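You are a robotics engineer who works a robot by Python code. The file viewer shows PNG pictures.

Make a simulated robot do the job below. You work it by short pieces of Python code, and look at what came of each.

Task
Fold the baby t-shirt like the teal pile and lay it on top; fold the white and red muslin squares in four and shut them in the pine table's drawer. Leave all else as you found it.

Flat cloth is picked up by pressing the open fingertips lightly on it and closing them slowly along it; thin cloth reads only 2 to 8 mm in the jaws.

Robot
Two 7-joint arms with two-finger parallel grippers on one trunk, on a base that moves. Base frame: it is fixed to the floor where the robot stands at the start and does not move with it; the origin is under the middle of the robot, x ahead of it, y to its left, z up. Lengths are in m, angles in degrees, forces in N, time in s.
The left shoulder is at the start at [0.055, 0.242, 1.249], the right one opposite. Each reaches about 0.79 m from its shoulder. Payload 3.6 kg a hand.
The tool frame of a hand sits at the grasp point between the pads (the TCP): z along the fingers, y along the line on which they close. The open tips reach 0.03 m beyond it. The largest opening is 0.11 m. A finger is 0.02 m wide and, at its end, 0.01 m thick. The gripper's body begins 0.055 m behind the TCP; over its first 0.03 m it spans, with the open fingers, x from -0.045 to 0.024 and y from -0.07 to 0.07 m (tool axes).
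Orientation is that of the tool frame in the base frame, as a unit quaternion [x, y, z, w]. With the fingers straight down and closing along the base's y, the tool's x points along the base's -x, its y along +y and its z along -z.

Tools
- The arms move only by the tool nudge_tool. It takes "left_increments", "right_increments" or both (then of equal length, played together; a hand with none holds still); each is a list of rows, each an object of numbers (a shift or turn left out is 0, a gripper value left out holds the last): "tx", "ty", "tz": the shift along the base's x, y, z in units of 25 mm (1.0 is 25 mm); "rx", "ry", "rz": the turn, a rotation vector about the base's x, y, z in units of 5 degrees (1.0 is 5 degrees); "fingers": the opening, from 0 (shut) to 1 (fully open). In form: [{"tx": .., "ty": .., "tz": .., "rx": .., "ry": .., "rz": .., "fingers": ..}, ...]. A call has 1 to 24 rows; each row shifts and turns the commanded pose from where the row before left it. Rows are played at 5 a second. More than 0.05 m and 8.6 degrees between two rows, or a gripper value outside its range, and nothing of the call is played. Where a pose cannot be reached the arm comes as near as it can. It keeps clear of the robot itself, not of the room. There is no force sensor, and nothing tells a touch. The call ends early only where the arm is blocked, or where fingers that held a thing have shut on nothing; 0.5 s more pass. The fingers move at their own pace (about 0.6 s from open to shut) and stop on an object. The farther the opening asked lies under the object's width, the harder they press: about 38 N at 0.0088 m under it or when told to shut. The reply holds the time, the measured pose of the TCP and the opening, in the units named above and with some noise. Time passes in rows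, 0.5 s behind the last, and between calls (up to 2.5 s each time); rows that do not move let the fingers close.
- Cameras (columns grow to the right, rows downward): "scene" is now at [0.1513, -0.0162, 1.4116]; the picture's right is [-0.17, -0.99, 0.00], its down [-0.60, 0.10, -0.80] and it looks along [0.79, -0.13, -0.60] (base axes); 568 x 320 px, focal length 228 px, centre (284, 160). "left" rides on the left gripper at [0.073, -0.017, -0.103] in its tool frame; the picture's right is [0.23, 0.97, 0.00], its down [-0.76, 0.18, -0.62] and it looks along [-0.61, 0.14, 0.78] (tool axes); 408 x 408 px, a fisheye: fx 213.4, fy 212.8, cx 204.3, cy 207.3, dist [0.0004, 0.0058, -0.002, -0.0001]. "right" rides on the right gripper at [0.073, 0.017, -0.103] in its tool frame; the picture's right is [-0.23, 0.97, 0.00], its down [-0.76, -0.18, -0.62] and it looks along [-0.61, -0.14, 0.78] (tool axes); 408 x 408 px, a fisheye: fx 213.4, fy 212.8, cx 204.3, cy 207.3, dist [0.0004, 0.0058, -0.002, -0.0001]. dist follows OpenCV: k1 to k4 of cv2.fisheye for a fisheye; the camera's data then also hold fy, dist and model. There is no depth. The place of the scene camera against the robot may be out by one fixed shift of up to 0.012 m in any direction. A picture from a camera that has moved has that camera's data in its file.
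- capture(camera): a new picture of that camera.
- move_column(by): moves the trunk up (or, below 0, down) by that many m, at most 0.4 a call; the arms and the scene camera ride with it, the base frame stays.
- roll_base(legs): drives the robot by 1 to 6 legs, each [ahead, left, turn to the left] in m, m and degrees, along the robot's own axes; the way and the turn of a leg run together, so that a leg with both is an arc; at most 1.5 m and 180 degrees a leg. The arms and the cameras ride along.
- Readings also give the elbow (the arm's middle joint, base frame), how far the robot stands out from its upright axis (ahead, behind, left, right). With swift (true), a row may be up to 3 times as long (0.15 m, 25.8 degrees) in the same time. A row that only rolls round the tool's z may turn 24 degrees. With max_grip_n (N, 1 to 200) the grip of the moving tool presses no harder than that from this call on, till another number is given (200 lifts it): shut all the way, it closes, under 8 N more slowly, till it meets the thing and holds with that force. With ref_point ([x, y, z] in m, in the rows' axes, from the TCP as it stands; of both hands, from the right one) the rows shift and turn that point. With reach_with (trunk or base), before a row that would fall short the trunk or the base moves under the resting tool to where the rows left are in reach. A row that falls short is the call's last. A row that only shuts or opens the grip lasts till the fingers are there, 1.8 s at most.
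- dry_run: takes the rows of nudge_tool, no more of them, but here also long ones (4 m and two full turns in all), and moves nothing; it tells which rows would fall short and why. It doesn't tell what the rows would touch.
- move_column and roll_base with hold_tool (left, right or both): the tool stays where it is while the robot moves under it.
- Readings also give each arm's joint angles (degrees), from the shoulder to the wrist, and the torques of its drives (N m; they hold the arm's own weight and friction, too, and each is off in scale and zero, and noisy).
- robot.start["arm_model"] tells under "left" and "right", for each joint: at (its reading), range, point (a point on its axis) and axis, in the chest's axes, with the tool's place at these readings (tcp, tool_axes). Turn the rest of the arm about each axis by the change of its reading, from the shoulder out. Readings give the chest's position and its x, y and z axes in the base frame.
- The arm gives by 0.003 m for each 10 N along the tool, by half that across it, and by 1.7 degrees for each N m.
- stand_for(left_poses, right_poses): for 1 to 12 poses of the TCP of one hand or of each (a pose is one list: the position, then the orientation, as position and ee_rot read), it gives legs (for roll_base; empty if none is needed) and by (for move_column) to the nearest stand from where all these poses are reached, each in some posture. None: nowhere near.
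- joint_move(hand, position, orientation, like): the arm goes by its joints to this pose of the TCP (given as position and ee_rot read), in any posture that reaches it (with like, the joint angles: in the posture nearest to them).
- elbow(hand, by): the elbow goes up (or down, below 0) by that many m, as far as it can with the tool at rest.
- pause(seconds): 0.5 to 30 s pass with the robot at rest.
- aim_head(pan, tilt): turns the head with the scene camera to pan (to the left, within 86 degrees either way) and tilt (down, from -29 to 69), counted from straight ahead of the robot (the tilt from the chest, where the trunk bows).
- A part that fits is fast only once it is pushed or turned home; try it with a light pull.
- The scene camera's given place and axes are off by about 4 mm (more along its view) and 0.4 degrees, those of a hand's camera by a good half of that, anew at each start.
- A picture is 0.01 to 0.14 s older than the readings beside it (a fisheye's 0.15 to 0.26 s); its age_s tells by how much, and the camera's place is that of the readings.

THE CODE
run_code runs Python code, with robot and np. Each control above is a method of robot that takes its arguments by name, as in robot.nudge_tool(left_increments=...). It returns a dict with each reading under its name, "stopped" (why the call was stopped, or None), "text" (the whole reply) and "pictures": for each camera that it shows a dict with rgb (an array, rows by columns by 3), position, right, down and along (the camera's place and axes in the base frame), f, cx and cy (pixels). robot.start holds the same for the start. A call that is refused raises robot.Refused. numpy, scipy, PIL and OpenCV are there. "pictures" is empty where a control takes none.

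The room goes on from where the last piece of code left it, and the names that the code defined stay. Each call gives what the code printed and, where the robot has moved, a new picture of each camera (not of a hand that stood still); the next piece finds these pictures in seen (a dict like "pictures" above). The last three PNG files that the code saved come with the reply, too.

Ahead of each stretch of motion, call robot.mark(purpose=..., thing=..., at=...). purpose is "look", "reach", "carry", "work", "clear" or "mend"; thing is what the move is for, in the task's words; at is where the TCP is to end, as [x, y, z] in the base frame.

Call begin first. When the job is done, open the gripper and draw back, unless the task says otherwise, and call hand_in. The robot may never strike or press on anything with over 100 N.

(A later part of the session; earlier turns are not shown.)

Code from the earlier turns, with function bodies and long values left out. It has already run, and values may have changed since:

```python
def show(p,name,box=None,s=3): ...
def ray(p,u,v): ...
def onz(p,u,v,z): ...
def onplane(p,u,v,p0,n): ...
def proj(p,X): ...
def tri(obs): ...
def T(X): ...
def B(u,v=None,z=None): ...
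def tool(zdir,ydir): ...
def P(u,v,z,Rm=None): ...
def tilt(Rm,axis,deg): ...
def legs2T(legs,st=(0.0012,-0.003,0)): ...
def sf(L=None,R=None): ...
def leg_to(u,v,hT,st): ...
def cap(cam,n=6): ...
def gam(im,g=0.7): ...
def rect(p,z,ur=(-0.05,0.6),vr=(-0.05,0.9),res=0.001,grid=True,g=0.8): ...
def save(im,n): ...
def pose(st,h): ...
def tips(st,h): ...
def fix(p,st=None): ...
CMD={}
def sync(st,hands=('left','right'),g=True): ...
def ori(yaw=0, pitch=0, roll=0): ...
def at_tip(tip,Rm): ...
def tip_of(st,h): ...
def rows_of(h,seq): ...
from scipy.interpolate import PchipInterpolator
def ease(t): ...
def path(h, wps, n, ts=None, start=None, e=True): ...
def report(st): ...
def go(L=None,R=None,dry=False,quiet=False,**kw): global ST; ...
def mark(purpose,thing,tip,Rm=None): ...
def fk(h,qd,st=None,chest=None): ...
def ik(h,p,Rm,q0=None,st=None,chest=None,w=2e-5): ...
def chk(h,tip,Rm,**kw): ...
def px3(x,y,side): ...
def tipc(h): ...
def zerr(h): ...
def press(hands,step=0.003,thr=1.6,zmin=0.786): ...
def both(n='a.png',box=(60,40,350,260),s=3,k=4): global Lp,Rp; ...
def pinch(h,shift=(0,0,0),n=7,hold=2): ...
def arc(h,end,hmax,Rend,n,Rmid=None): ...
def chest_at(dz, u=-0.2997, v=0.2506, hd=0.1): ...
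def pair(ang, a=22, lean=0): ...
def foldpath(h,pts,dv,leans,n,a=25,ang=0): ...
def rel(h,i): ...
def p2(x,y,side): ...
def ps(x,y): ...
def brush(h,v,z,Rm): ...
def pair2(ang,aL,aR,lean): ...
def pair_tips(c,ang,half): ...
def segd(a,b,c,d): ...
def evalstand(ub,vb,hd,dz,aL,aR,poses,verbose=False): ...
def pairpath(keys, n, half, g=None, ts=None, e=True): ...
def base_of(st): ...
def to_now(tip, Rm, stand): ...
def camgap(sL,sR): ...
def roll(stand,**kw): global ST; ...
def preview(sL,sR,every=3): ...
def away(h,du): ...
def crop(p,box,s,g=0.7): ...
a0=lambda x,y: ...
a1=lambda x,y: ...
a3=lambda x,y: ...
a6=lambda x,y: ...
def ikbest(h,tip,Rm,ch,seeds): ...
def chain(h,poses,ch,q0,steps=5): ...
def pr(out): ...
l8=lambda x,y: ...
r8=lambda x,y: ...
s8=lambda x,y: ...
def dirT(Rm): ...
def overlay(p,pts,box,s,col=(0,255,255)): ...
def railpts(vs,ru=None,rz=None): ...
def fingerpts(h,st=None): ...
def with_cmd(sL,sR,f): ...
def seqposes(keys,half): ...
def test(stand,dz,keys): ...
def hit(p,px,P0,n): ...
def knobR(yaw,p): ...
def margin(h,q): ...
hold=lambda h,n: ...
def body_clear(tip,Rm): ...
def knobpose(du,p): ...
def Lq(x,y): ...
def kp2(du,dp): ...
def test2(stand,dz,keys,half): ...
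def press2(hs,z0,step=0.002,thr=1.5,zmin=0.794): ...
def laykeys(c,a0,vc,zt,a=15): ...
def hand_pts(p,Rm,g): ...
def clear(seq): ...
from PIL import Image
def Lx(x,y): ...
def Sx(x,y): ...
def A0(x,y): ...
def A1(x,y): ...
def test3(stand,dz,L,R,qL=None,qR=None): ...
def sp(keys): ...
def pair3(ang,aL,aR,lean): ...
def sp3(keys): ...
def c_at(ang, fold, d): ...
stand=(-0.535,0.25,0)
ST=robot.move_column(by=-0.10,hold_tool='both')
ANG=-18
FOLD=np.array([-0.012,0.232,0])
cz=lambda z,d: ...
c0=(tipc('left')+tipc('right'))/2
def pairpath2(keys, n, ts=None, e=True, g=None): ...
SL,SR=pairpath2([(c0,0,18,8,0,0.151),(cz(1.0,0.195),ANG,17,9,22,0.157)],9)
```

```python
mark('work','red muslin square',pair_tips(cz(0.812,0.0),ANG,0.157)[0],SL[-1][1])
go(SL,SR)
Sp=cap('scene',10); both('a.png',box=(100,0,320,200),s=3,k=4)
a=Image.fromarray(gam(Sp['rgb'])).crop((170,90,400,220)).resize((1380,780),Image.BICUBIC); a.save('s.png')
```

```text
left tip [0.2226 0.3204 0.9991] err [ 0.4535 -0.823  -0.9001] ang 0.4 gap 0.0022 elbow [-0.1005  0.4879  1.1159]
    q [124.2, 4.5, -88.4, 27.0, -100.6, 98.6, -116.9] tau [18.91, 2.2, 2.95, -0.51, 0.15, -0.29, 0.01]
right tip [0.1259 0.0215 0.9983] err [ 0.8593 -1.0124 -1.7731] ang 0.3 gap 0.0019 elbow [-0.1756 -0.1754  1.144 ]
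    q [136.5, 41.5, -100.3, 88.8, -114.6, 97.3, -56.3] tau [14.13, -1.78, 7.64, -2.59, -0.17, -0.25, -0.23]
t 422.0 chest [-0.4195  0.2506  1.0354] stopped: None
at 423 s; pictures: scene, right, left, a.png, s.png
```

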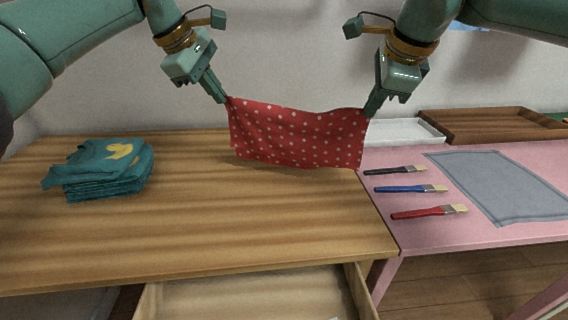

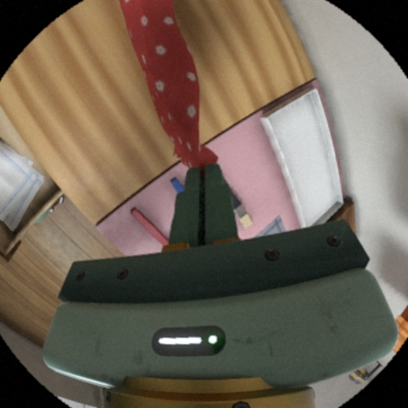

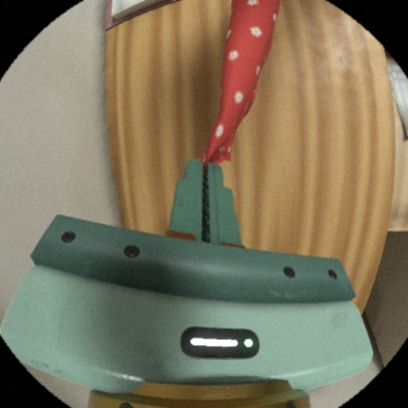

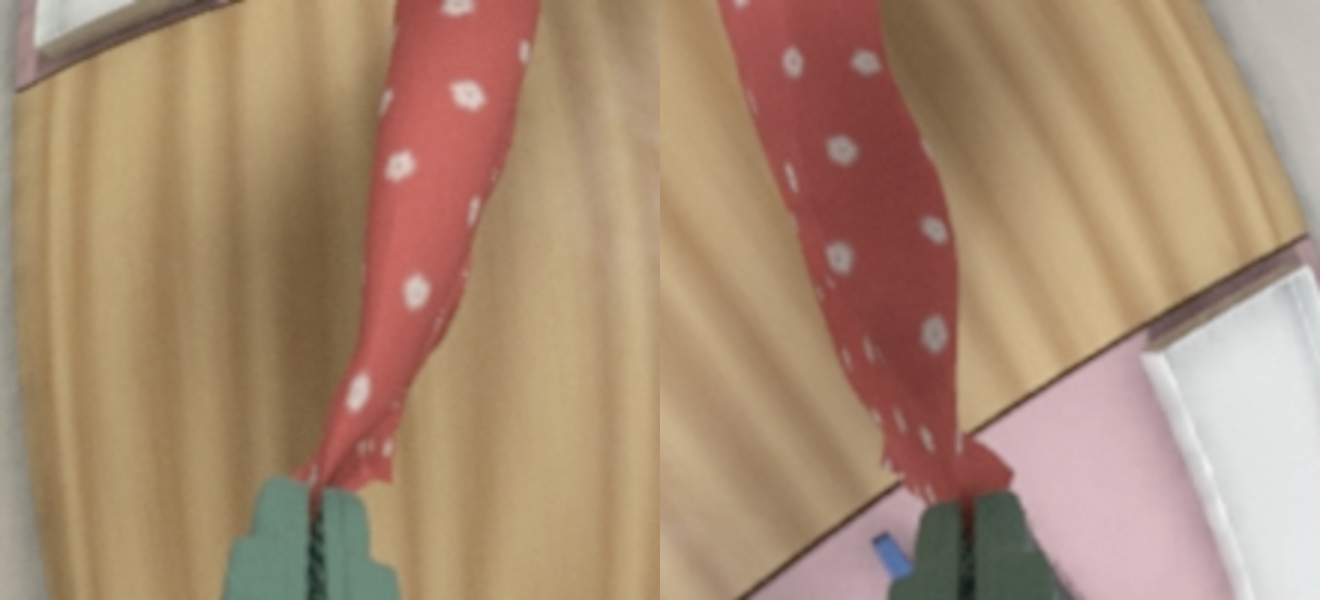

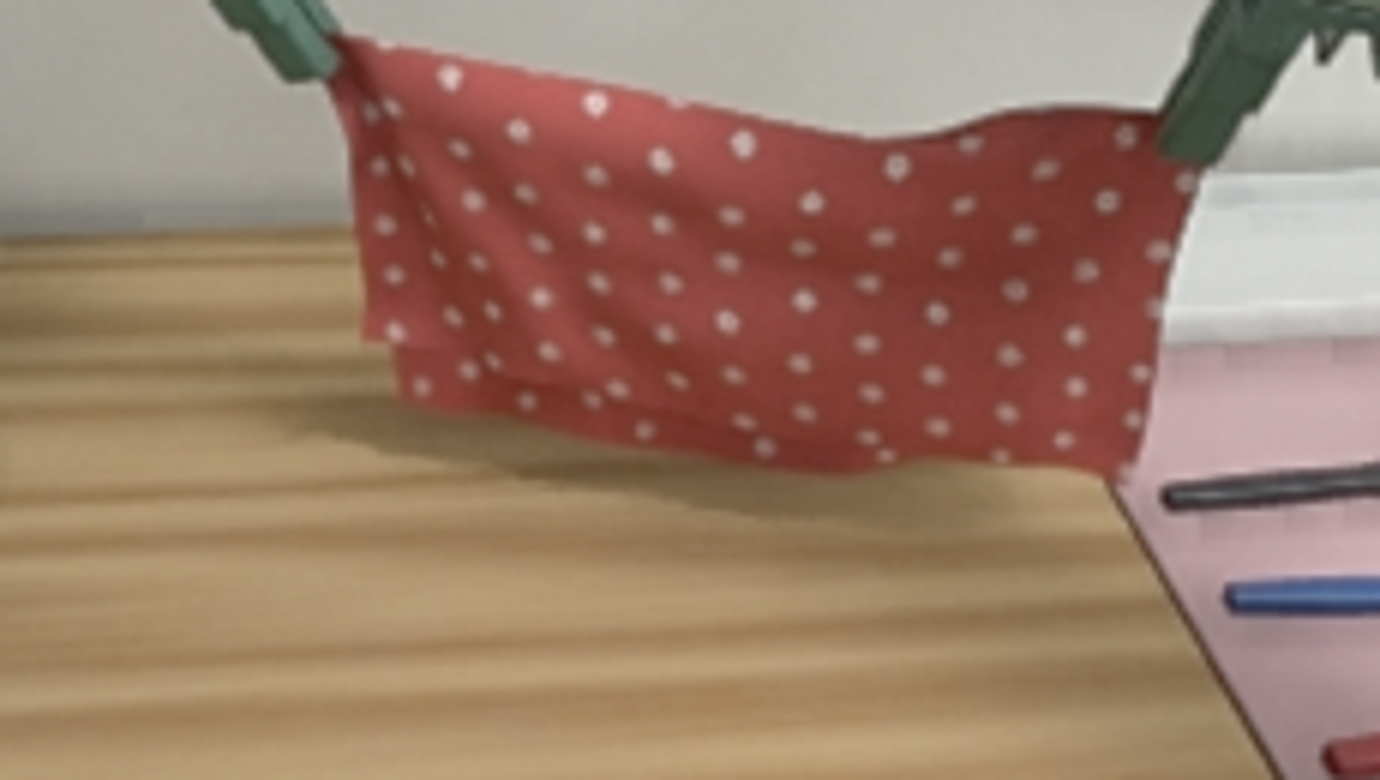

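```python
sync(ST,g=False)
ANG=-15; FOLD=np.array([0.128,0.18,0])
cz=lambda z,d:c_at(ANG,FOLD,-d)+[0,0,z]
qLn=np.array(ST['left_joint angles']); qRn=np.array(ST['right_joint angles'])
c0=(tipc('left')+tipc('right'))/2
keys=[(c0,-18,17,9,22,0.157),(cz(1.0,0.22),ANG,17,9,0,0.158),(cz(0.90,0.125),ANG,17,9,0,0.158),(cz(0.81,0.0),ANG,15,9,5,0.158),(cz(0.81,-0.02),ANG,15,9,8,0.158)]
test3((-0.535,0.25,0),-0.22,*sp(keys))
L,R=sp([((0.07,0.282,1.02),0,18,8,0,0.151),(cz(0.86,0.06),ANG+45,20,8,0,0.10),(cz(0.80,0.083),ANG+90,21,8,0,0.07),(cz(0.90,0.083),ANG+90,21,8,0,0.07),(cz(0.98,0.09),ANG+83,21,8,0,0.07),((0.02,0.26,1.0),35,21,8,0,0.07)])
test3((-0.535,0.25,0),-0.22,L,R); print(L[2][0],R[2][0])
print(ST['chest position'],chest_at(-0.22,-0.535,0.25,0)[0])
```

```text
== stand (-0.535, 0.25, 0) -0.22
  L e  8 [ 122   -3  -88   11 -100  100 -126] [-0.12  0.45  1.11] [0.16 0.41 1.19] | R e  0 [ 134   38 -101   83 -114   97  -59] [-0.18 -0.16  1.14] [0.04 0.01 1.2 ] d 0.41
  L e  0 [128  42 -85  99 -96 115 -80] [-0.19  0.68  1.12] [-0.03  0.45  1.21] | R e  0 [140  50 -90 121 -93 111 -36] [-0.23 -0.21  1.15] [-0.13  0.05  1.22] d 0.41
  L e  0 [ 116   31  -91   81 -101  104  -87] [-0.14  0.63  1.08] [0.06 0.43 1.11] | R e  0 [ 127   49 -100  111 -103   99  -44] [-0.21 -0.21  1.1 ] [-0.04  0.03  1.12] d 0.41
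  L e  0 [ 106    7  -94   33 -102   97 -110] [-0.1   0.5   1.03] [0.17 0.39 1.02] | R e  0 [ 115   41 -104   86 -107   86  -57] [-0.17 -0.18  1.06] [ 0.06 -0.    1.03] d 0.41
  L e  0 [ 106    1  -93   22 -102   96 -116] [-0.11  0.46  1.02] [0.17 0.39 1.02] | R e  0 [ 114   40 -104   84 -109   84  -57] [-0.16 -0.17  1.06] [ 0.07 -0.    1.03] d 0.41
== stand (-0.535, 0.25, 0) -0.22
  L e  0 [130  34 -94  69 -99 118 -91] [-0.17  0.64  1.14] [0.07 0.5  1.23] | R e  0 [ 135   20 -100   64 -100  119  -85] [-0.15 -0.07  1.17] [0.07 0.1  1.24] d 0.40
  L e  0 [ 108   28  -86  101 -118   90  -13] [-0.13  0.61  1.04] [-0.02  0.35  1.07] | R e  0 [ 117   17 -104   54 -100  106 -119] [-0.12 -0.06  1.08] [0.14 0.08 1.08] d 0.31
  L e  0 [ 103   13  -91  106 -146  103   47] [-0.11  0.53  1.01] [-0.1   0.24  1.01] | R e  0 [ 111    0 -109   37 -100  107 -165] [-0.11  0.03  1.04] [0.14 0.18 1.02] d 0.18
  L e  0 [ 114   12  -84  104 -137  111   41] [-0.11  0.53  1.07] [-0.1   0.24  1.11] | R e  5 [ 123   -1 -117   37  -90  114 -169] [-0.12  0.04  1.11] [0.14 0.17 1.12] d 0.17
  L e  0 [ 122   14  -79  101 -128  114   28] [-0.12  0.54  1.12] [-0.1   0.26  1.19] | R e  7 [ 131   -1 -118   34  -90  124 -169] [-0.13  0.04  1.15] [0.13 0.16 1.2 ] d 0.18
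  L e  0 [ 120   33  -74  106 -114  109  -14] [-0.15  0.64  1.1 ] [-0.07  0.38  1.21] | R e  0 [ 136    7 -110   56  -87  115 -118] [-0.14 -0.01  1.18] [0.08 0.18 1.22] d 0.25
[-0.0198  0.2196  0.8   ] [0.1154 0.1834 0.8   ]
[0.5908, 0.1855, 1.0354] [0.5738 0.186  1.0307]
at 423 s; pictures: none, as the robot has not moved
```

```python
ANG=-17; FOLD=np.array([0.135,0.18,0])
SL,SR=pairpath2([(c0,-18,17,9,22,0.157),(cz(1.0,0.22),ANG,17,9,0,0.158)],14)
go(SL,SR,dry=True)
mark('work','red muslin square',pair_tips(cz(0.812,0.0),ANG,0.158)[0],SL[-1][1])
go(SL,SR)
c1=(tipc('left')+tipc('right'))/2
SL,SR=pairpath2([(c1,ANG,17,9,0,0.158),(cz(0.958,0.18),ANG,17,9,0,0.158),(cz(0.90,0.125),ANG,17,9,0,0.158),(cz(0.853,0.072),ANG,16,9,0,0.158),(cz(0.828,0.035),ANG,15,9,0,0.158)],20)
go(SL,SR,dry=True); print(clear(SR),clear(SL))
```

```text
dry: every row is in reach | max step [(24, np.float64(2.1)), (23, np.float64(2.1))]
left tip [-0.0294  0.3959  1.0001] err [-0.115   0.5754  0.1109] ang 0.3 gap 0.0022 elbow [-0.1715  0.6831  1.126 ]
    q [131.1, 42.7, -86.7, 99.6, -95.1, 114.2, -82.7] tau [13.15, -1.12, 5.87, -2.44, 0.22, 0.02, -0.04]
right tip [-0.1224  0.0935  1.0006] err [-0.7407  0.3284  0.5693] ang 0.3 gap 0.0019 elbow [-0.2142 -0.2089  1.1538]
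    q [142.3, 49.5, -88.3, 124.3, -92.6, 110.7, -30.8] tau [9.34, -1.5, 6.3, -3.14, 0.17, 0.06, -0.08]
t 426.3 chest [-0.4189  0.251   1.034 ] stopped: None
dry: every row is in reach | max step [(17, np.float64(0.3)), (17, np.float64(0.0))]
{'top': (0.026, 19)} {'top': (0.025, 19)}
at 426 s; pictures: scene, right, left
```

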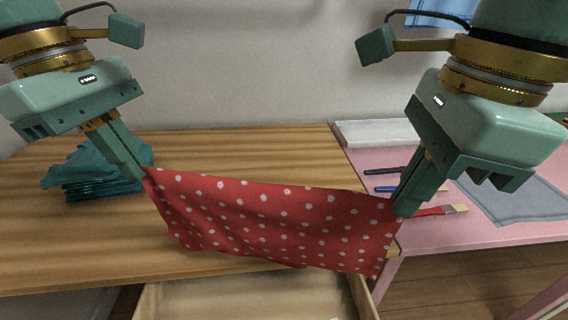

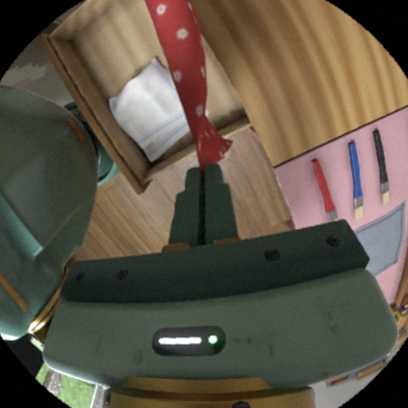

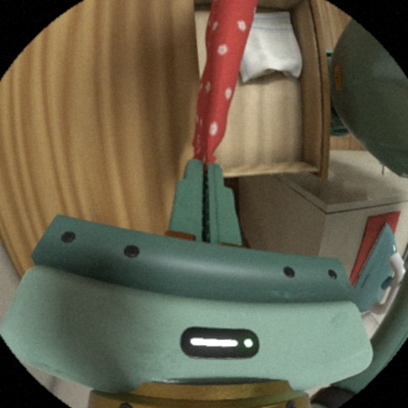

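```python
go(SL,SR)
Sp=cap('scene',10); both('a.png',box=(40,0,370,230),s=2,k=4)
a=Image.fromarray(gam(Sp['rgb'])).crop((170,150,400,280)).resize((1380,780),Image.BICUBIC); a.save('s.png')
```

```text
left tip [0.1468 0.3417 0.8283] err [-0.8833  0.4335  0.3222] ang 0.3 gap 0.0022 elbow [-0.0912  0.5363  1.0451]
    q [112.3, 13.3, -96.1, 48.1, -100.7, 101.3, -105.0] tau [19.6, 1.3, 5.08, -0.47, 0.25, -0.13, 0.03]
right tip [0.0547 0.0392 0.8285] err [-0.5744  0.2678  0.5693] ang 0.4 gap 0.0019 elbow [-0.1646 -0.1915  1.071 ]
    q [120.4, 45.2, -103.3, 96.0, -105.7, 91.2, -51.2] tau [14.47, -0.36, 7.78, -1.24, 0.08, 0.04, -0.15]
t 432.2 chest [-0.4188  0.251   1.0337] stopped: None
at 432 s; pictures: scene, right, left, a.png, s.png
```

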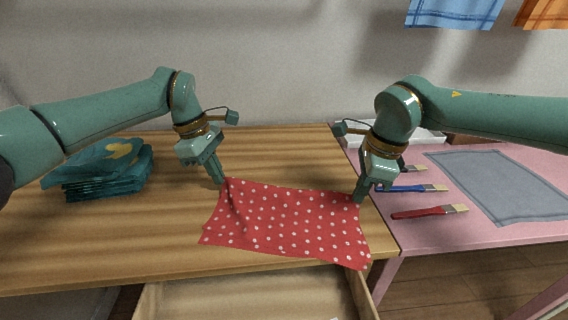

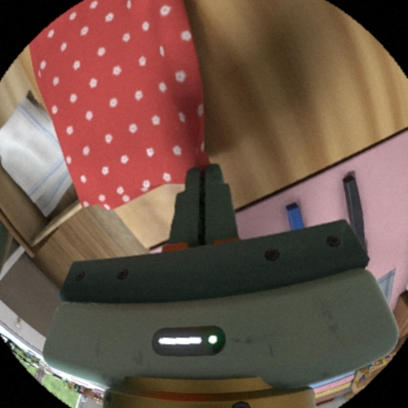

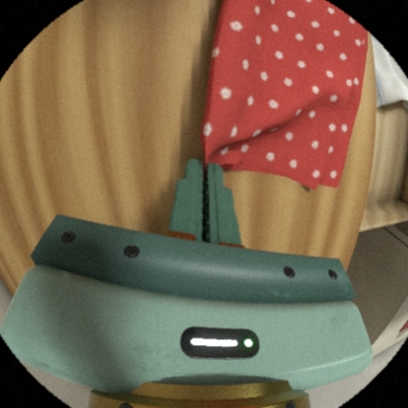

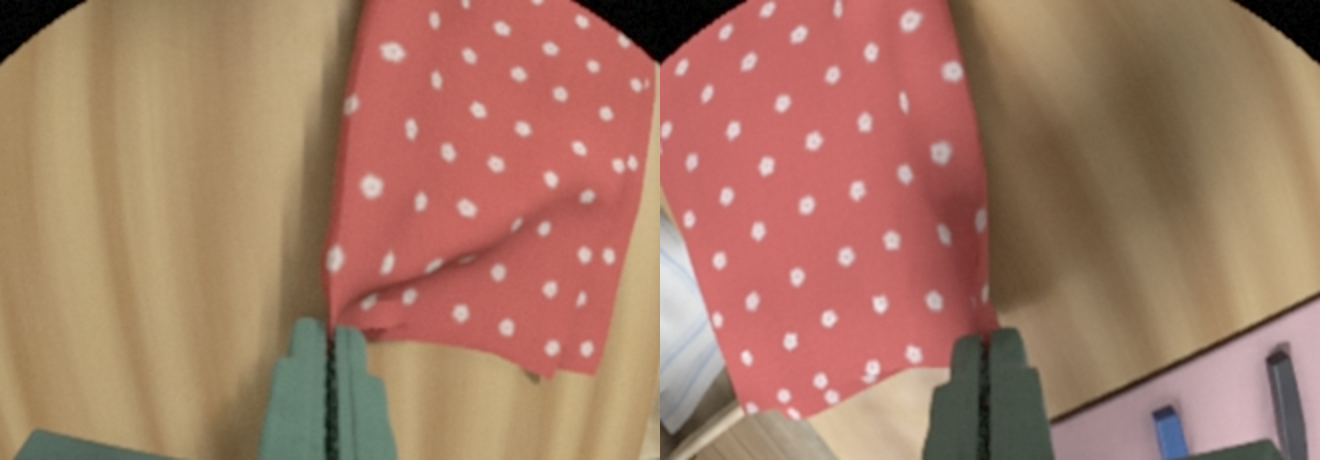

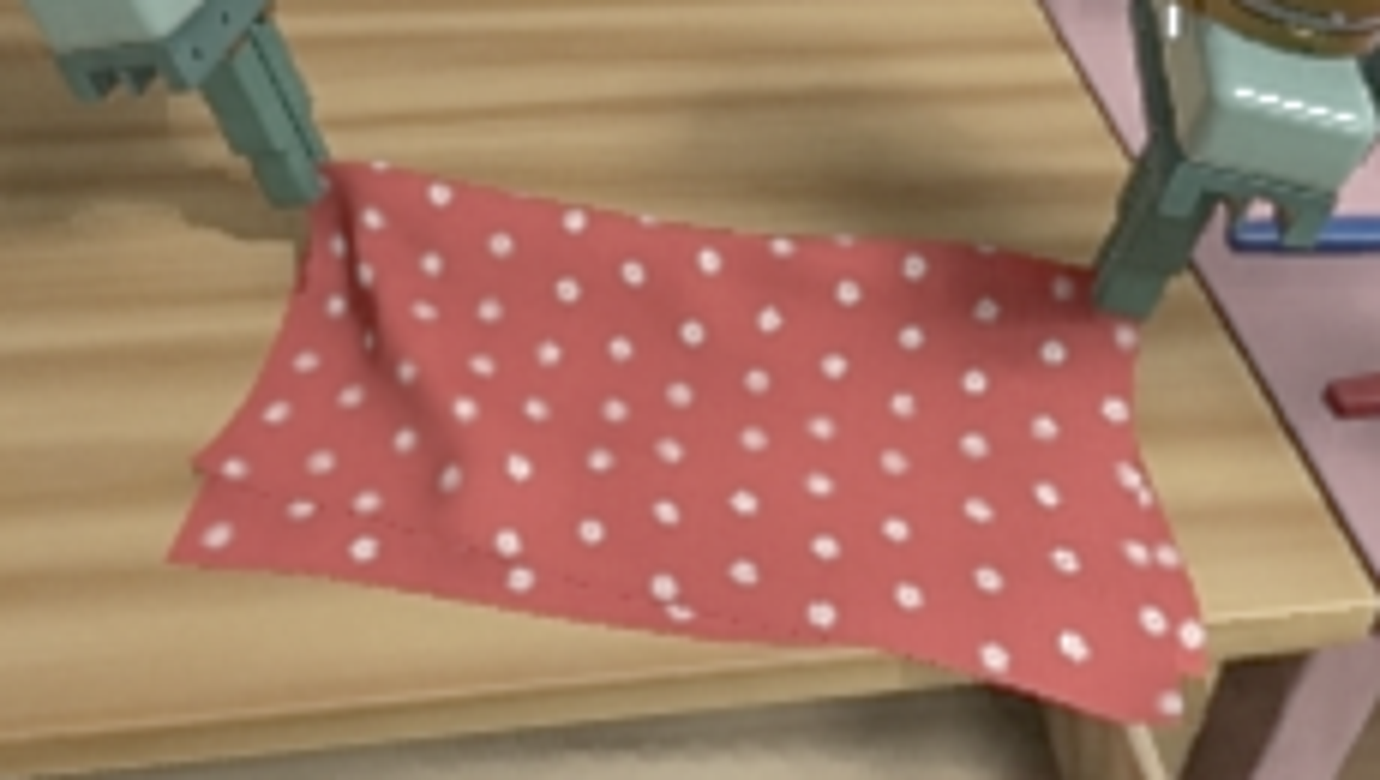

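```python
c1=(tipc('left')+tipc('right'))/2
tl,tr=pair_tips(cz(0.8085,0.0),ANG,0.158)
RLe=pair2(ANG,12,9,-2)[0]; RRe=pair2(ANG,12,9,-18)[1]
SL=path('left',[(tl,RLe,None)],7); SR=path('right',[(tr+[0.006,0,0.001],RRe,None)],7)
go(SL,SR,dry=True); print(clear(SL),clear(SR))
```

```text
dry: left hand would fall short: row 6, 7 (row 6: the arm is stretched; short by 0.008 m and 1.0 degrees; the last pose is in reach with the trunk moved by -0.05 m; with reach_with the robot looks for a place from which the rows are in reach) | max step [(8, np.float64(0.7)), (10, np.float64(3.4))]
{'top': (0.006, 6)} {'top': (0.005, 6)}
at 432 s; pictures: scene
```

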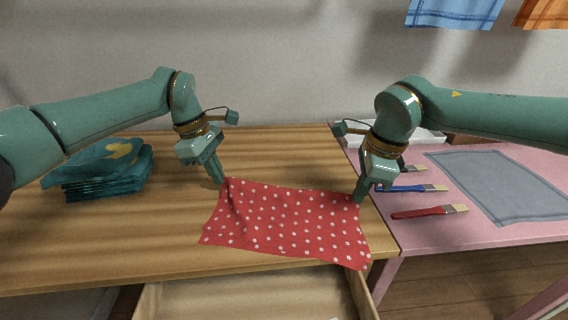

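```python
RLe=pair2(ANG+2,12,9,0)[0]; RRe=pair2(ANG+2,12,9,-18)[1]
tl2=tl+[-0.013,0.005,-0.001]; tr2=tr+[0.004,0,0.0005]; print(tl2,tr2,np.linalg.norm(tl2-tr2))
SL=path('left',[(tl2,RLe,None)],7); SR=path('right',[(tr2,RRe,None)],7)
go(SL,SR,dry=True)
go(SL,SR)
Sp=cap('scene',10); both('a.png',box=(40,0,370,230),s=2,k=4)
save(rect(Sp,0.803,(-0.09,0.2),(-0.02,0.40),0.0003),'s.png')
```

```text
[0.1682 0.3361 0.8075] [0.0928 0.0289 0.809 ] 0.3163114468894575
dry: every row is in reach | max step [(5, np.float64(0.7)), (10, np.float64(3.4))]
left tip [0.1674 0.3358 0.8085] err [-0.6255 -0.164   0.9556] ang 0.6 gap 0.0022 elbow [-0.0878  0.4911  1.0349]
    q [110.4, 5.1, -98.4, 33.7, -101.7, 102.0, -109.7] tau [19.21, 1.58, 3.16, -1.08, -0.01, -0.05, 0.04]
right tip [0.092  0.029  0.8094] err [-0.801   0.1041  0.4196] ang 0.1 gap 0.0019 elbow [-0.1206 -0.1275  1.054 ]
    q [115.5, 31.1, -107.1, 60.3, -93.7, 107.6, -82.0] tau [16.88, 0.38, 6.48, -1.73, 0.5, 0.28, -0.18]
t 433.9 chest [-0.4188  0.2507  1.0337] stopped: None
at 434 s; pictures: scene, right, left, a.png, s.png
```

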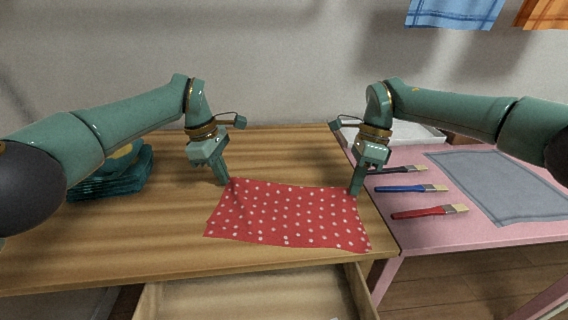

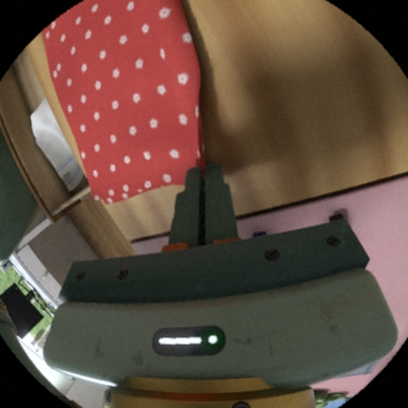

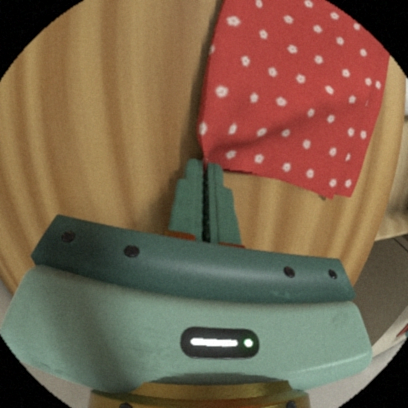

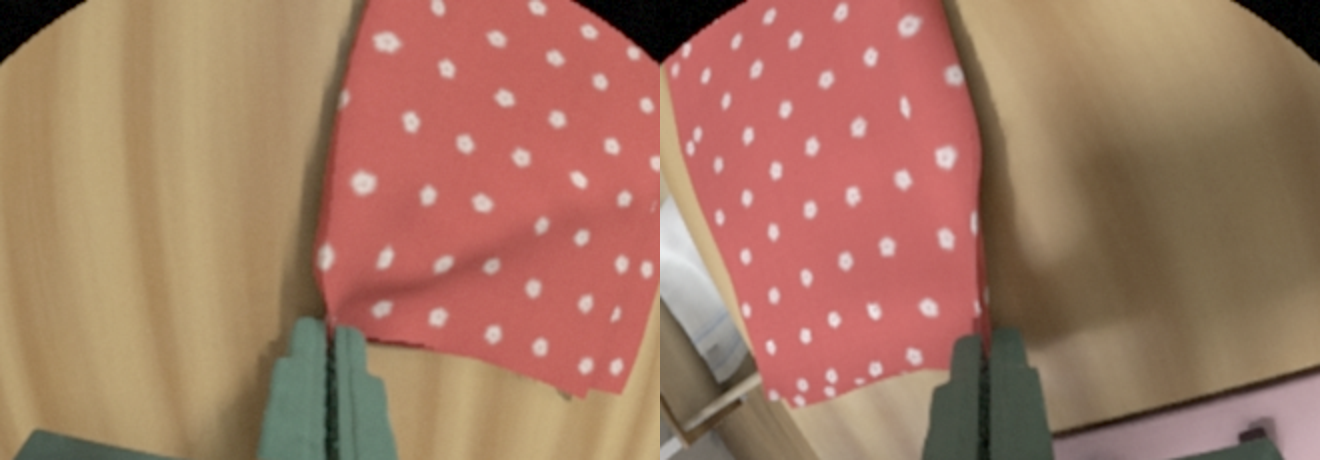

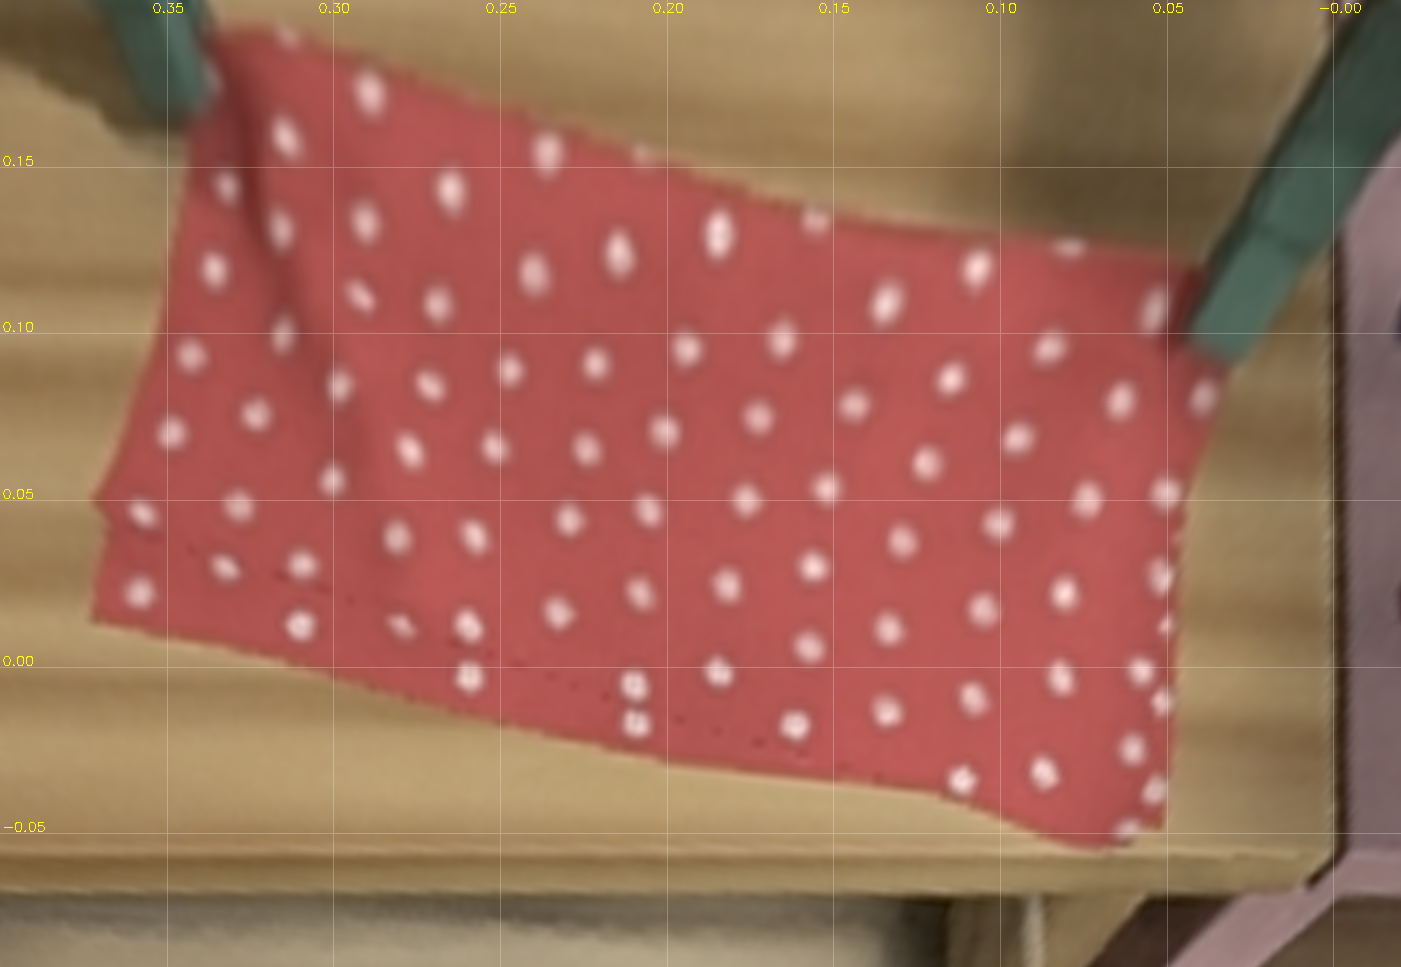

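```python
sync(ST,g=False)
ea=np.array([np.cos(np.radians(-15)),np.sin(np.radians(-15)),0])
tl=tipc('left'); tr=tipc('right')
PA=80
RLp=pair2(PA,21,8,0)[0]; RRp=pair2(PA-6,21,8,0)[1]
hl=np.array([-0.018,0.20,0.845]); hr=np.array([0.122,0.176,0.845])
SL=path('left',[(tl+[0,0,0.001],None,0.13)],2); SL+=[SL[-1]]
SR=path('right',[(tr+[0,0,0.002],None,0.13)],2); SR+=[SR[-1]]
SL+=path('left',[(tl+0.010*ea+[0,0,0.008],pair2(-15,12,9,5)[0],0.13),(tl+0.012*ea+[0,0,0.04],pair2(-10,12,9,8)[0],0.2),((0.09,0.31,0.885),pair2(25,16,9,4)[0],0.41),((0.0,0.23,0.875),pair2(65,20,9,0)[0],0.41),(hl,RLp,0.41)],21,start=SL[-1],ts=[0.07,0.2,0.5,0.82,1])
SR+=path('right',[(tr+0.014*ea+[0,0,0.008],None,0.13),(tr+0.02*ea+[0,0,0.04],pair2(-10,12,9,-12)[1],0.2),((0.12,0.07,0.88),pair2(22,16,8,-4)[1],0.41),((0.123,0.14,0.87),pair2(60,20,8,0)[1],0.41),(hr,RRp,0.41)],21,start=SR[-1],ts=[0.07,0.2,0.5,0.82,1])
print(len(SL),camgap(SL,SR)); go(SL,SR,dry=True); print(clear(SL),clear(SR))
```

```text
24 [0.23 0.23 0.23 0.23 0.23 0.23 0.23 0.23 0.22 0.21 0.2  0.18 0.16 0.15 0.13 0.11 0.1  0.09 0.08 0.07 0.07 0.07 0.07 0.07]
dry: every row is in reach | max step [(27, np.float64(7.9)), (14, np.float64(7.5))]
{'top': (0.007, 0)} {'top': (0.005, 2)}
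at 434 s; pictures: scene
```

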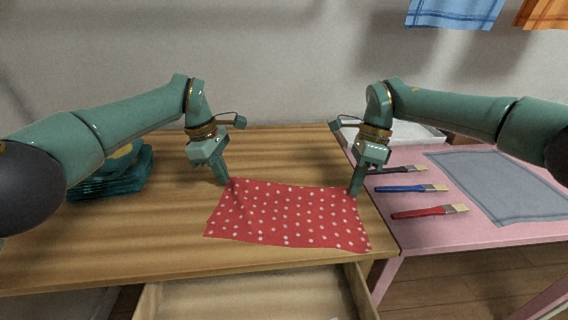

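```python
mark('reach','red muslin square',hl,RLp)
go(SL[:10],SR[:10])
print(tipc('left'),tipc('right'))
Sp=cap('scene',6)
save(rect(Sp,0.803,(-0.09,0.22),(-0.02,0.40),0.0004),'s.png')
```

```text
left tip [0.1672 0.3302 0.8624] err [ 0.4997  0.0936 -0.6552] ang 0.5 gap 0.0288 elbow [-0.0948  0.5511  1.064 ]
    q [115.5, 16.1, -94.1, 58.2, -105.8, 92.6, -76.6] tau [18.69, 1.48, 6.06, -0.7, -0.05, -0.28, 0.1]
right tip [0.1156 0.0298 0.8614] err [ 1.3448  0.2073 -0.6656] ang 0.4 gap 0.0288 elbow [-0.1175 -0.1115  1.087 ]
    q [122.1, 27.7, -108.9, 57.4, -96.5, 110.6, -97.5] tau [17.2, -0.5, 6.17, -2.45, 0.23, 0.17, -0.14]
t 436.5 chest [-0.4185  0.2507  1.0336] stopped: None
[0.1665 0.33   0.8631] [0.1144 0.0298 0.8621]
at 436 s; pictures: scene, right, left, s.png
```

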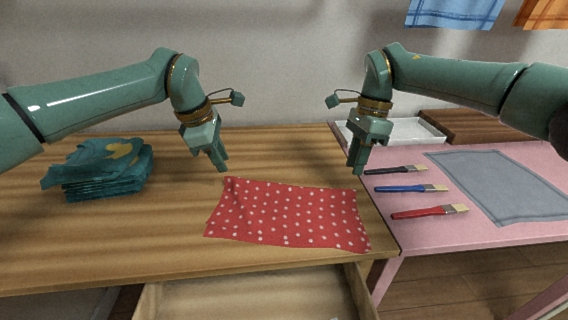

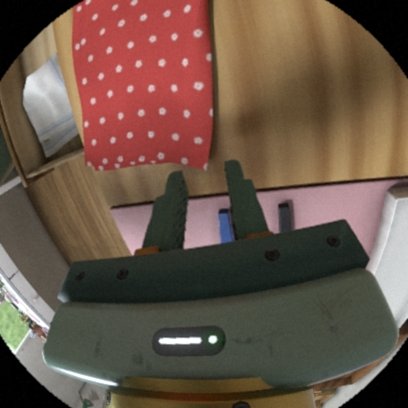

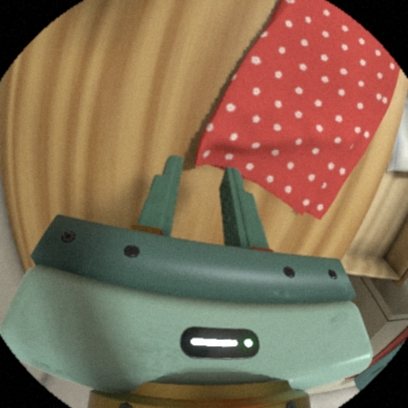

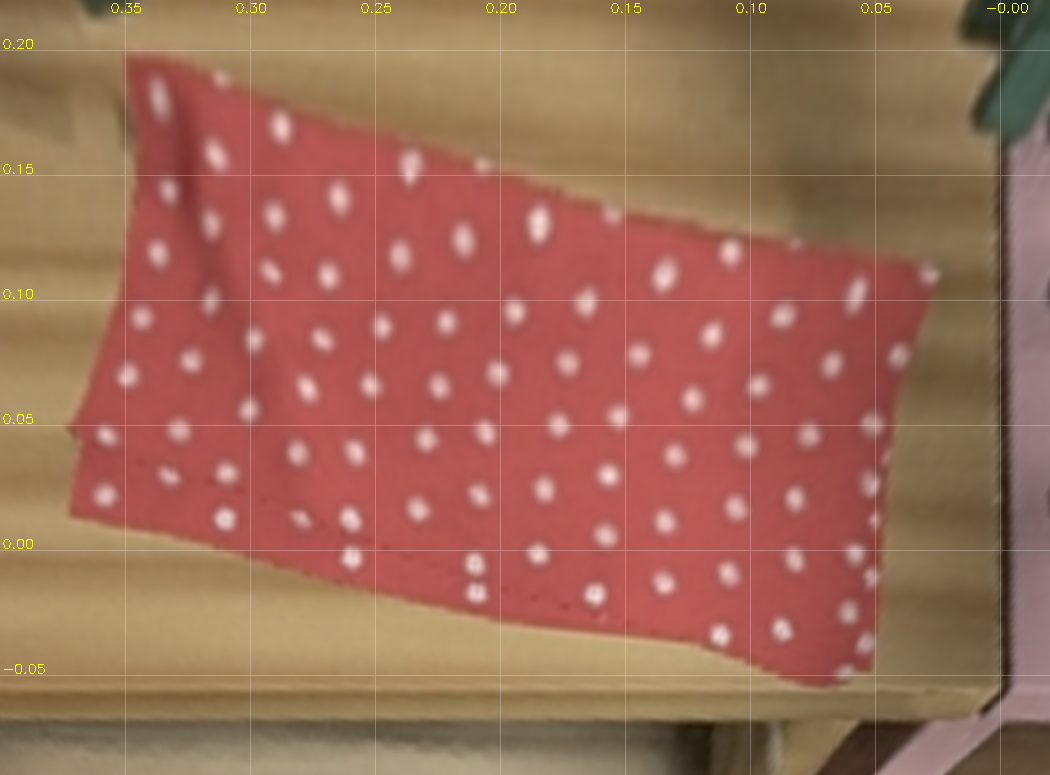

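```python
Lp0=cap('left',4); Rp0=cap('right',4); S00=Sp
go(SL[10:],SR[10:])
Lp=cap('left',8); Rp=cap('right',8); Sp=cap('scene',6)
save(np.hstack([np.array(rect(p,0.802,(-0.06,0.18),(0.08,0.32),0.0003)) for p in (Lp,Rp)]),'a.png')
```

```text
left tip [-0.0182  0.2007  0.8438] err [-0.0488  0.6208 -1.1074] ang 0.5 gap 0.0454 elbow [-0.0893  0.5032  1.055 ]
    q [113.2, 7.2, -90.8, 104.2, -139.8, 106.3, 54.1] tau [15.39, 1.19, 7.12, -0.21, -0.3, -0.21, -0.05]
right tip [0.1228 0.1766 0.8454] err [0.7452 0.7651 0.392 ] ang 0.4 gap 0.0458 elbow [-0.092   0.0134  1.081 ]
    q [119.7, 4.3, -110.4, 45.6, -96.9, 108.4, -161.0] tau [18.12, 1.64, 5.16, -2.31, 0.26, 0.16, -0.16]
t 439.8 chest [-0.4193  0.2509  1.0349] stopped: None
at 440 s; pictures: scene, right, left, a.png
```

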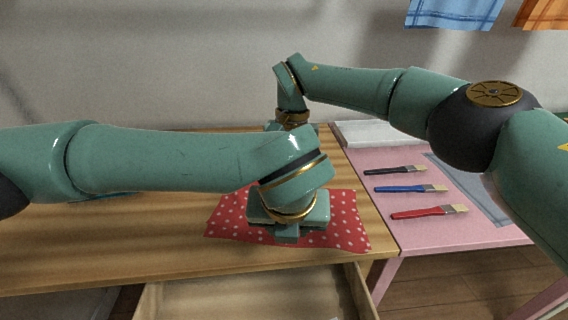

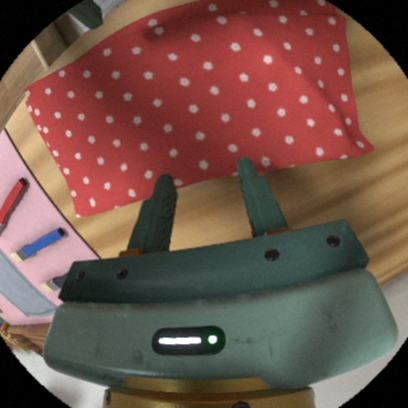

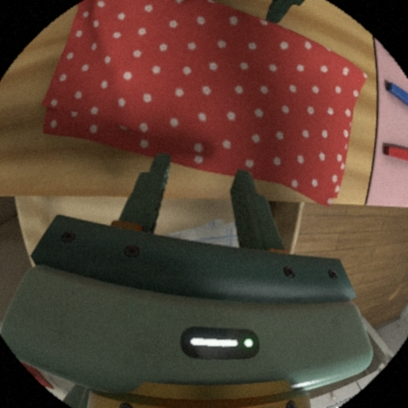

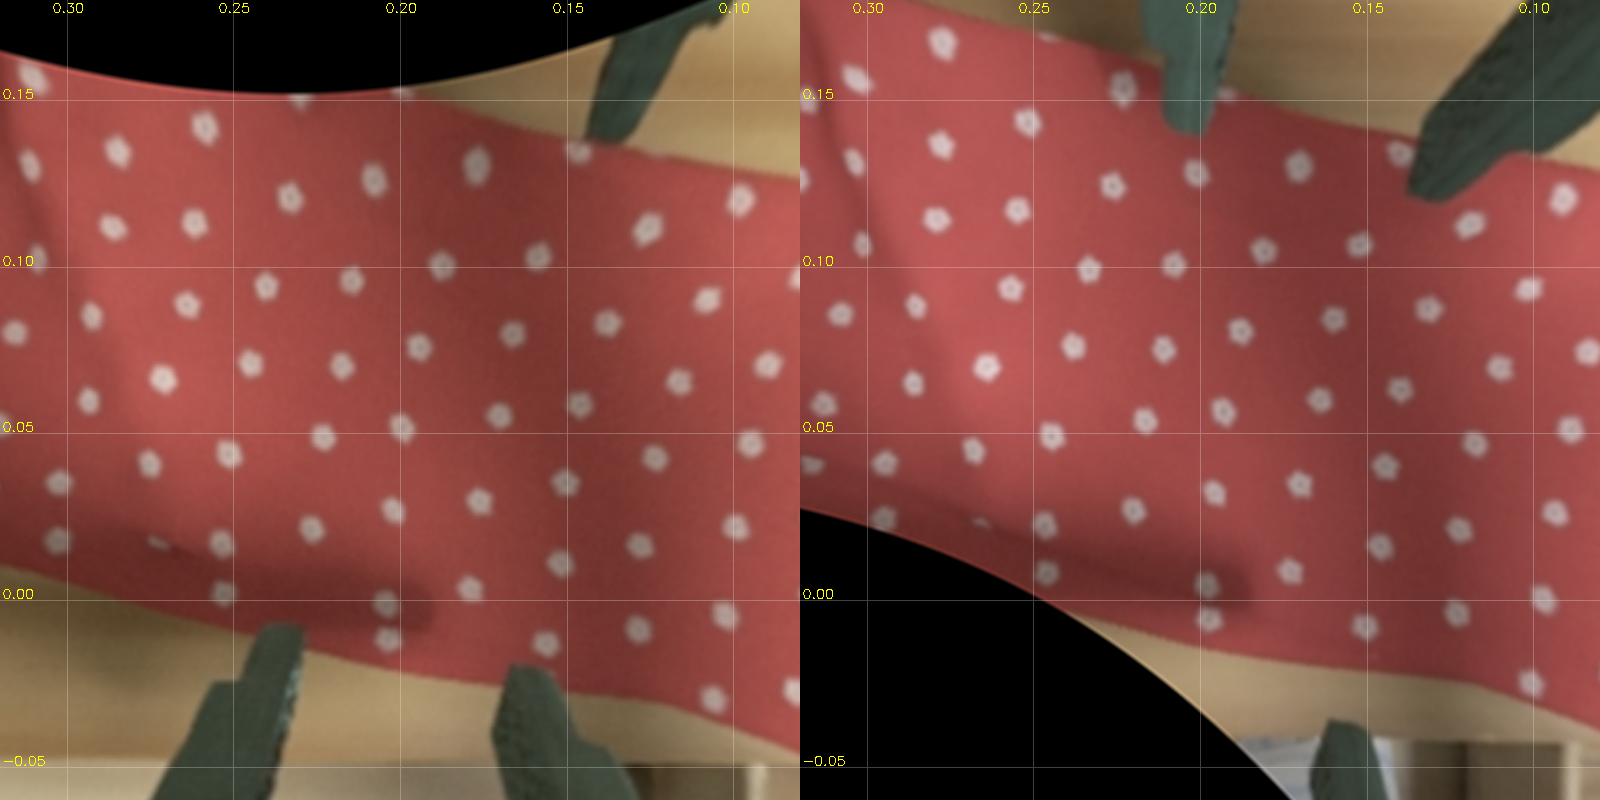

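```python
sync(ST,g=False)
RLp=pair2(78,23,8,0)[0]; RRp=pair2(74,21,8,0)[1]
pr_=np.array([0.126,0.1715,0.8]); pl_=np.array([-0.011,0.202,0.815])
SL=path('left',[(pl_,RLp,0.41)],6)
SR=path('right',[(pr_+[0,0,0.03],RRp,0.41),(pr_+[0,0,0.004],RRp,0.41)],6)
print(np.round(camgap(SL,SR),4)); go(SL,SR,dry=True)
```

```text
[0.07 0.07 0.07 0.07 0.08 0.08]
dry: every row is in reach | max step [(6, np.float64(0.7)), (9, np.float64(0.2))]
at 440 s; pictures: scene
```

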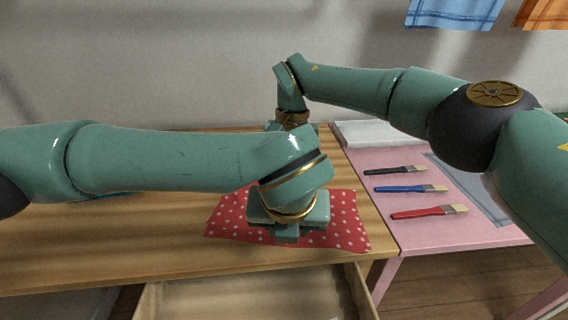

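```python
print(ST['time_s'], tipc('left'), tipc('right'))
mark('reach','red muslin square',pr_,RRp)
go(SL,SR)
both('a.png',box=(100,70,310,230),s=3,k=8)
save(np.hstack([np.array(rect(p,0.802,(-0.06,0.18),(0.08,0.32),0.0003)) for p in (Lp,Rp)]),'b.png'); print(zerr('left'),zerr('right'))
```

```text
439.8 [-0.0182  0.2007  0.8438] [0.1228 0.1766 0.8454]
left tip [-0.0111  0.2016  0.8154] err [-0.23   -0.5325  0.3849] ang 0.4 gap 0.0454 elbow [-0.089   0.5072  1.038 ]
    q [110.2, 7.9, -93.8, 105.5, -144.3, 102.5, 55.5] tau [14.29, 1.22, 6.78, -0.02, -0.42, -0.22, 0.01]
right tip [0.1256 0.171  0.8034] err [-0.4249 -0.6147 -0.608 ] ang 0.3 gap 0.0458 elbow [-0.0889  0.0078  1.0569]
    q [115.2, 5.2, -110.1, 45.7, -97.2, 103.6, -159.4] tau [18.33, 1.28, 4.85, -2.4, 0.21, 0.15, -0.13]
t 441.8 chest [-0.4194  0.2509  1.0349] stopped: None
0.38485439642677033 -0.6080420622470717
at 442 s; pictures: scene, right, left, a.png, b.png
```

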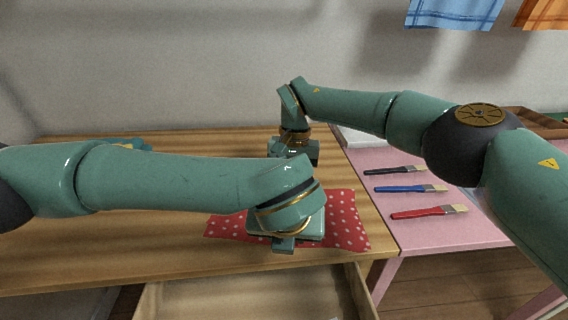

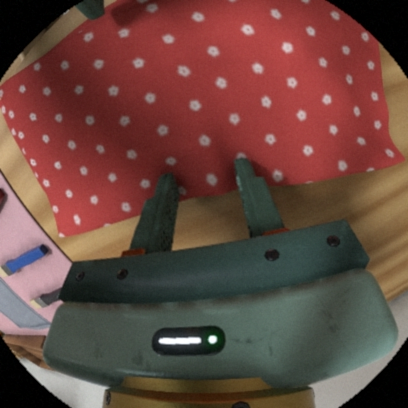

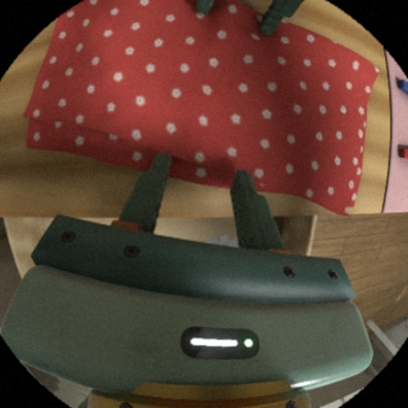

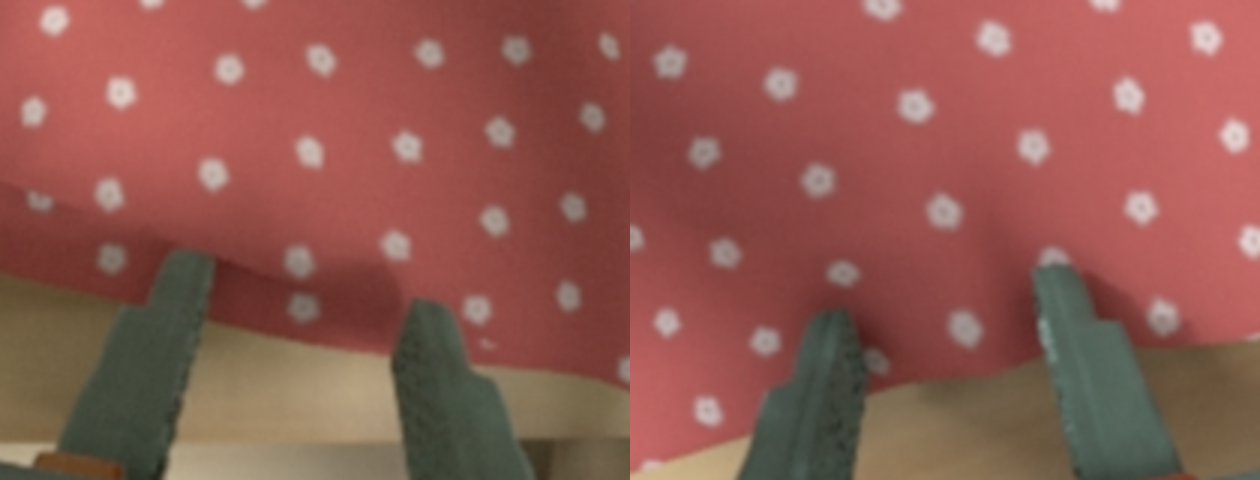

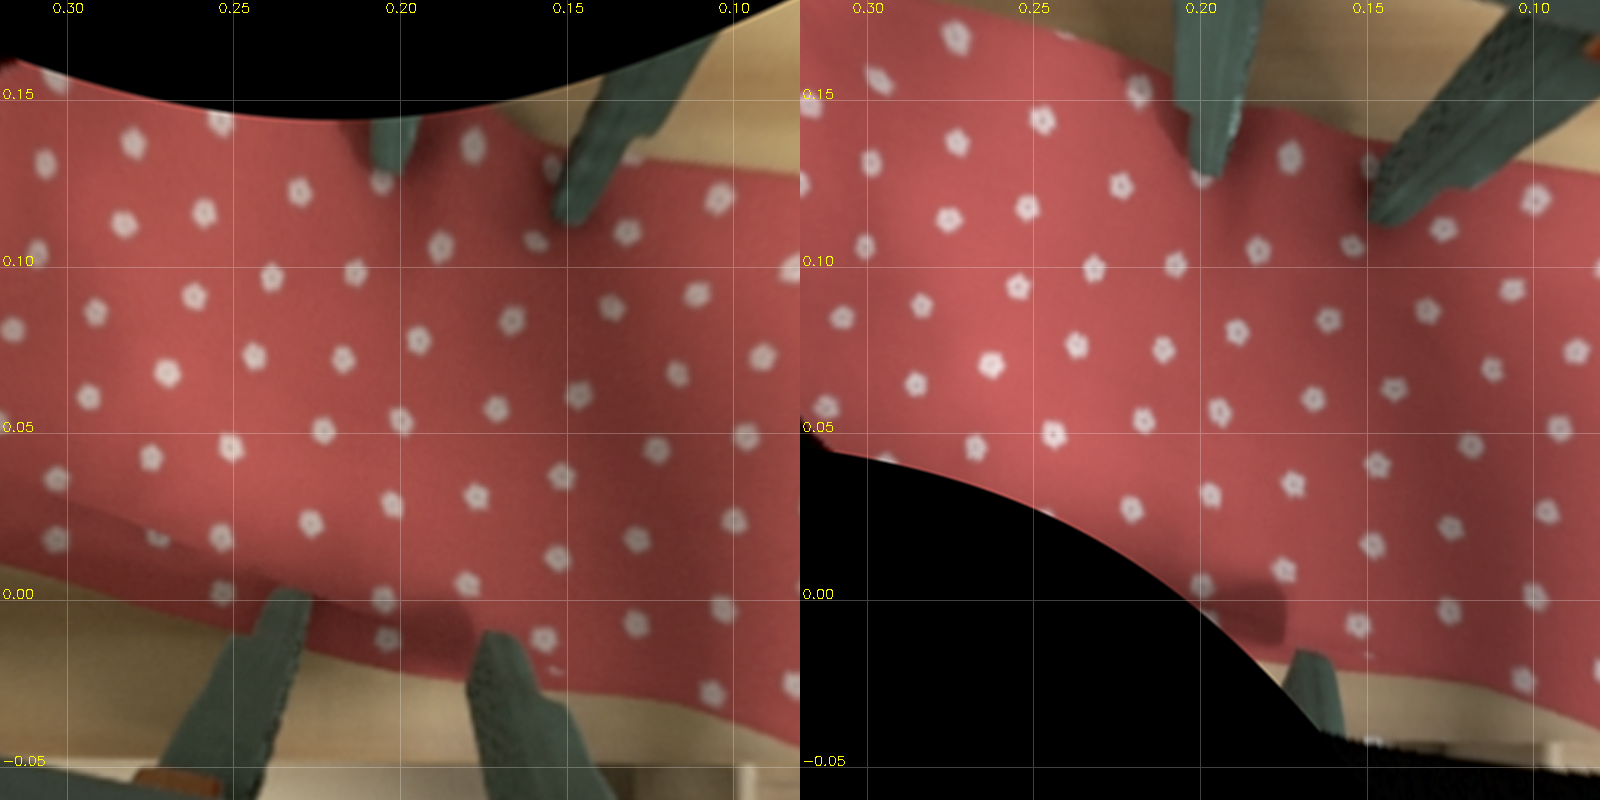

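```python
z0={'right':zerr('right')}
go(None,path('right',[(tipc('right')+[0,0,-0.004],None,None)],2),quiet=True); print(tipc('right'),zerr('right'))
if zerr('right')-z0['right']<2: press2(['right'],z0,step=0.0015,thr=2.0,zmin=0.795)
mark('work','red muslin square',tipc('right'),RRp)
go(None,pinch('right',n=11))
both('a.png',box=(100,70,310,230),s=3,k=8)
save(np.hstack([np.array(rect(p,0.802,(-0.06,0.18),(0.08,0.32),0.0003)) for p in (Lp,Rp)]),'b.png'); print(zerr('left'),zerr('right'))
```

```text
[0.126  0.1715 0.8   ] 0.8919579377529852
[('right', 0.7985, 2.9, [15.12, -0.08, 3.51, -1.68])]
left tip [-0.0115  0.2016  0.8158] err [-0.6416 -0.5078  0.7849] ang 0.4 gap 0.0454 elbow [-0.0887  0.5072  1.038 ]
    q [110.2, 7.9, -93.8, 105.5, -144.3, 102.5, 55.5] tau [14.49, 1.22, 6.61, -0.32, -0.43, -0.18, 0.0]
right tip [0.126  0.171  0.8007] err [-0.0318 -0.5411  2.192 ] ang 0.1 gap 0.0026 elbow [-0.0886  0.011   1.0549]
    q [114.9, 4.8, -110.3, 44.9, -97.2, 103.6, -159.6] tau [15.73, 0.81, 3.86, -2.08, 0.08, -0.02, -0.21]
t 448.1 chest [-0.4198  0.251   1.0352] stopped: None
0.7848543964268373 2.191957937752953
at 448 s; pictures: scene, right, a.png, b.png
```

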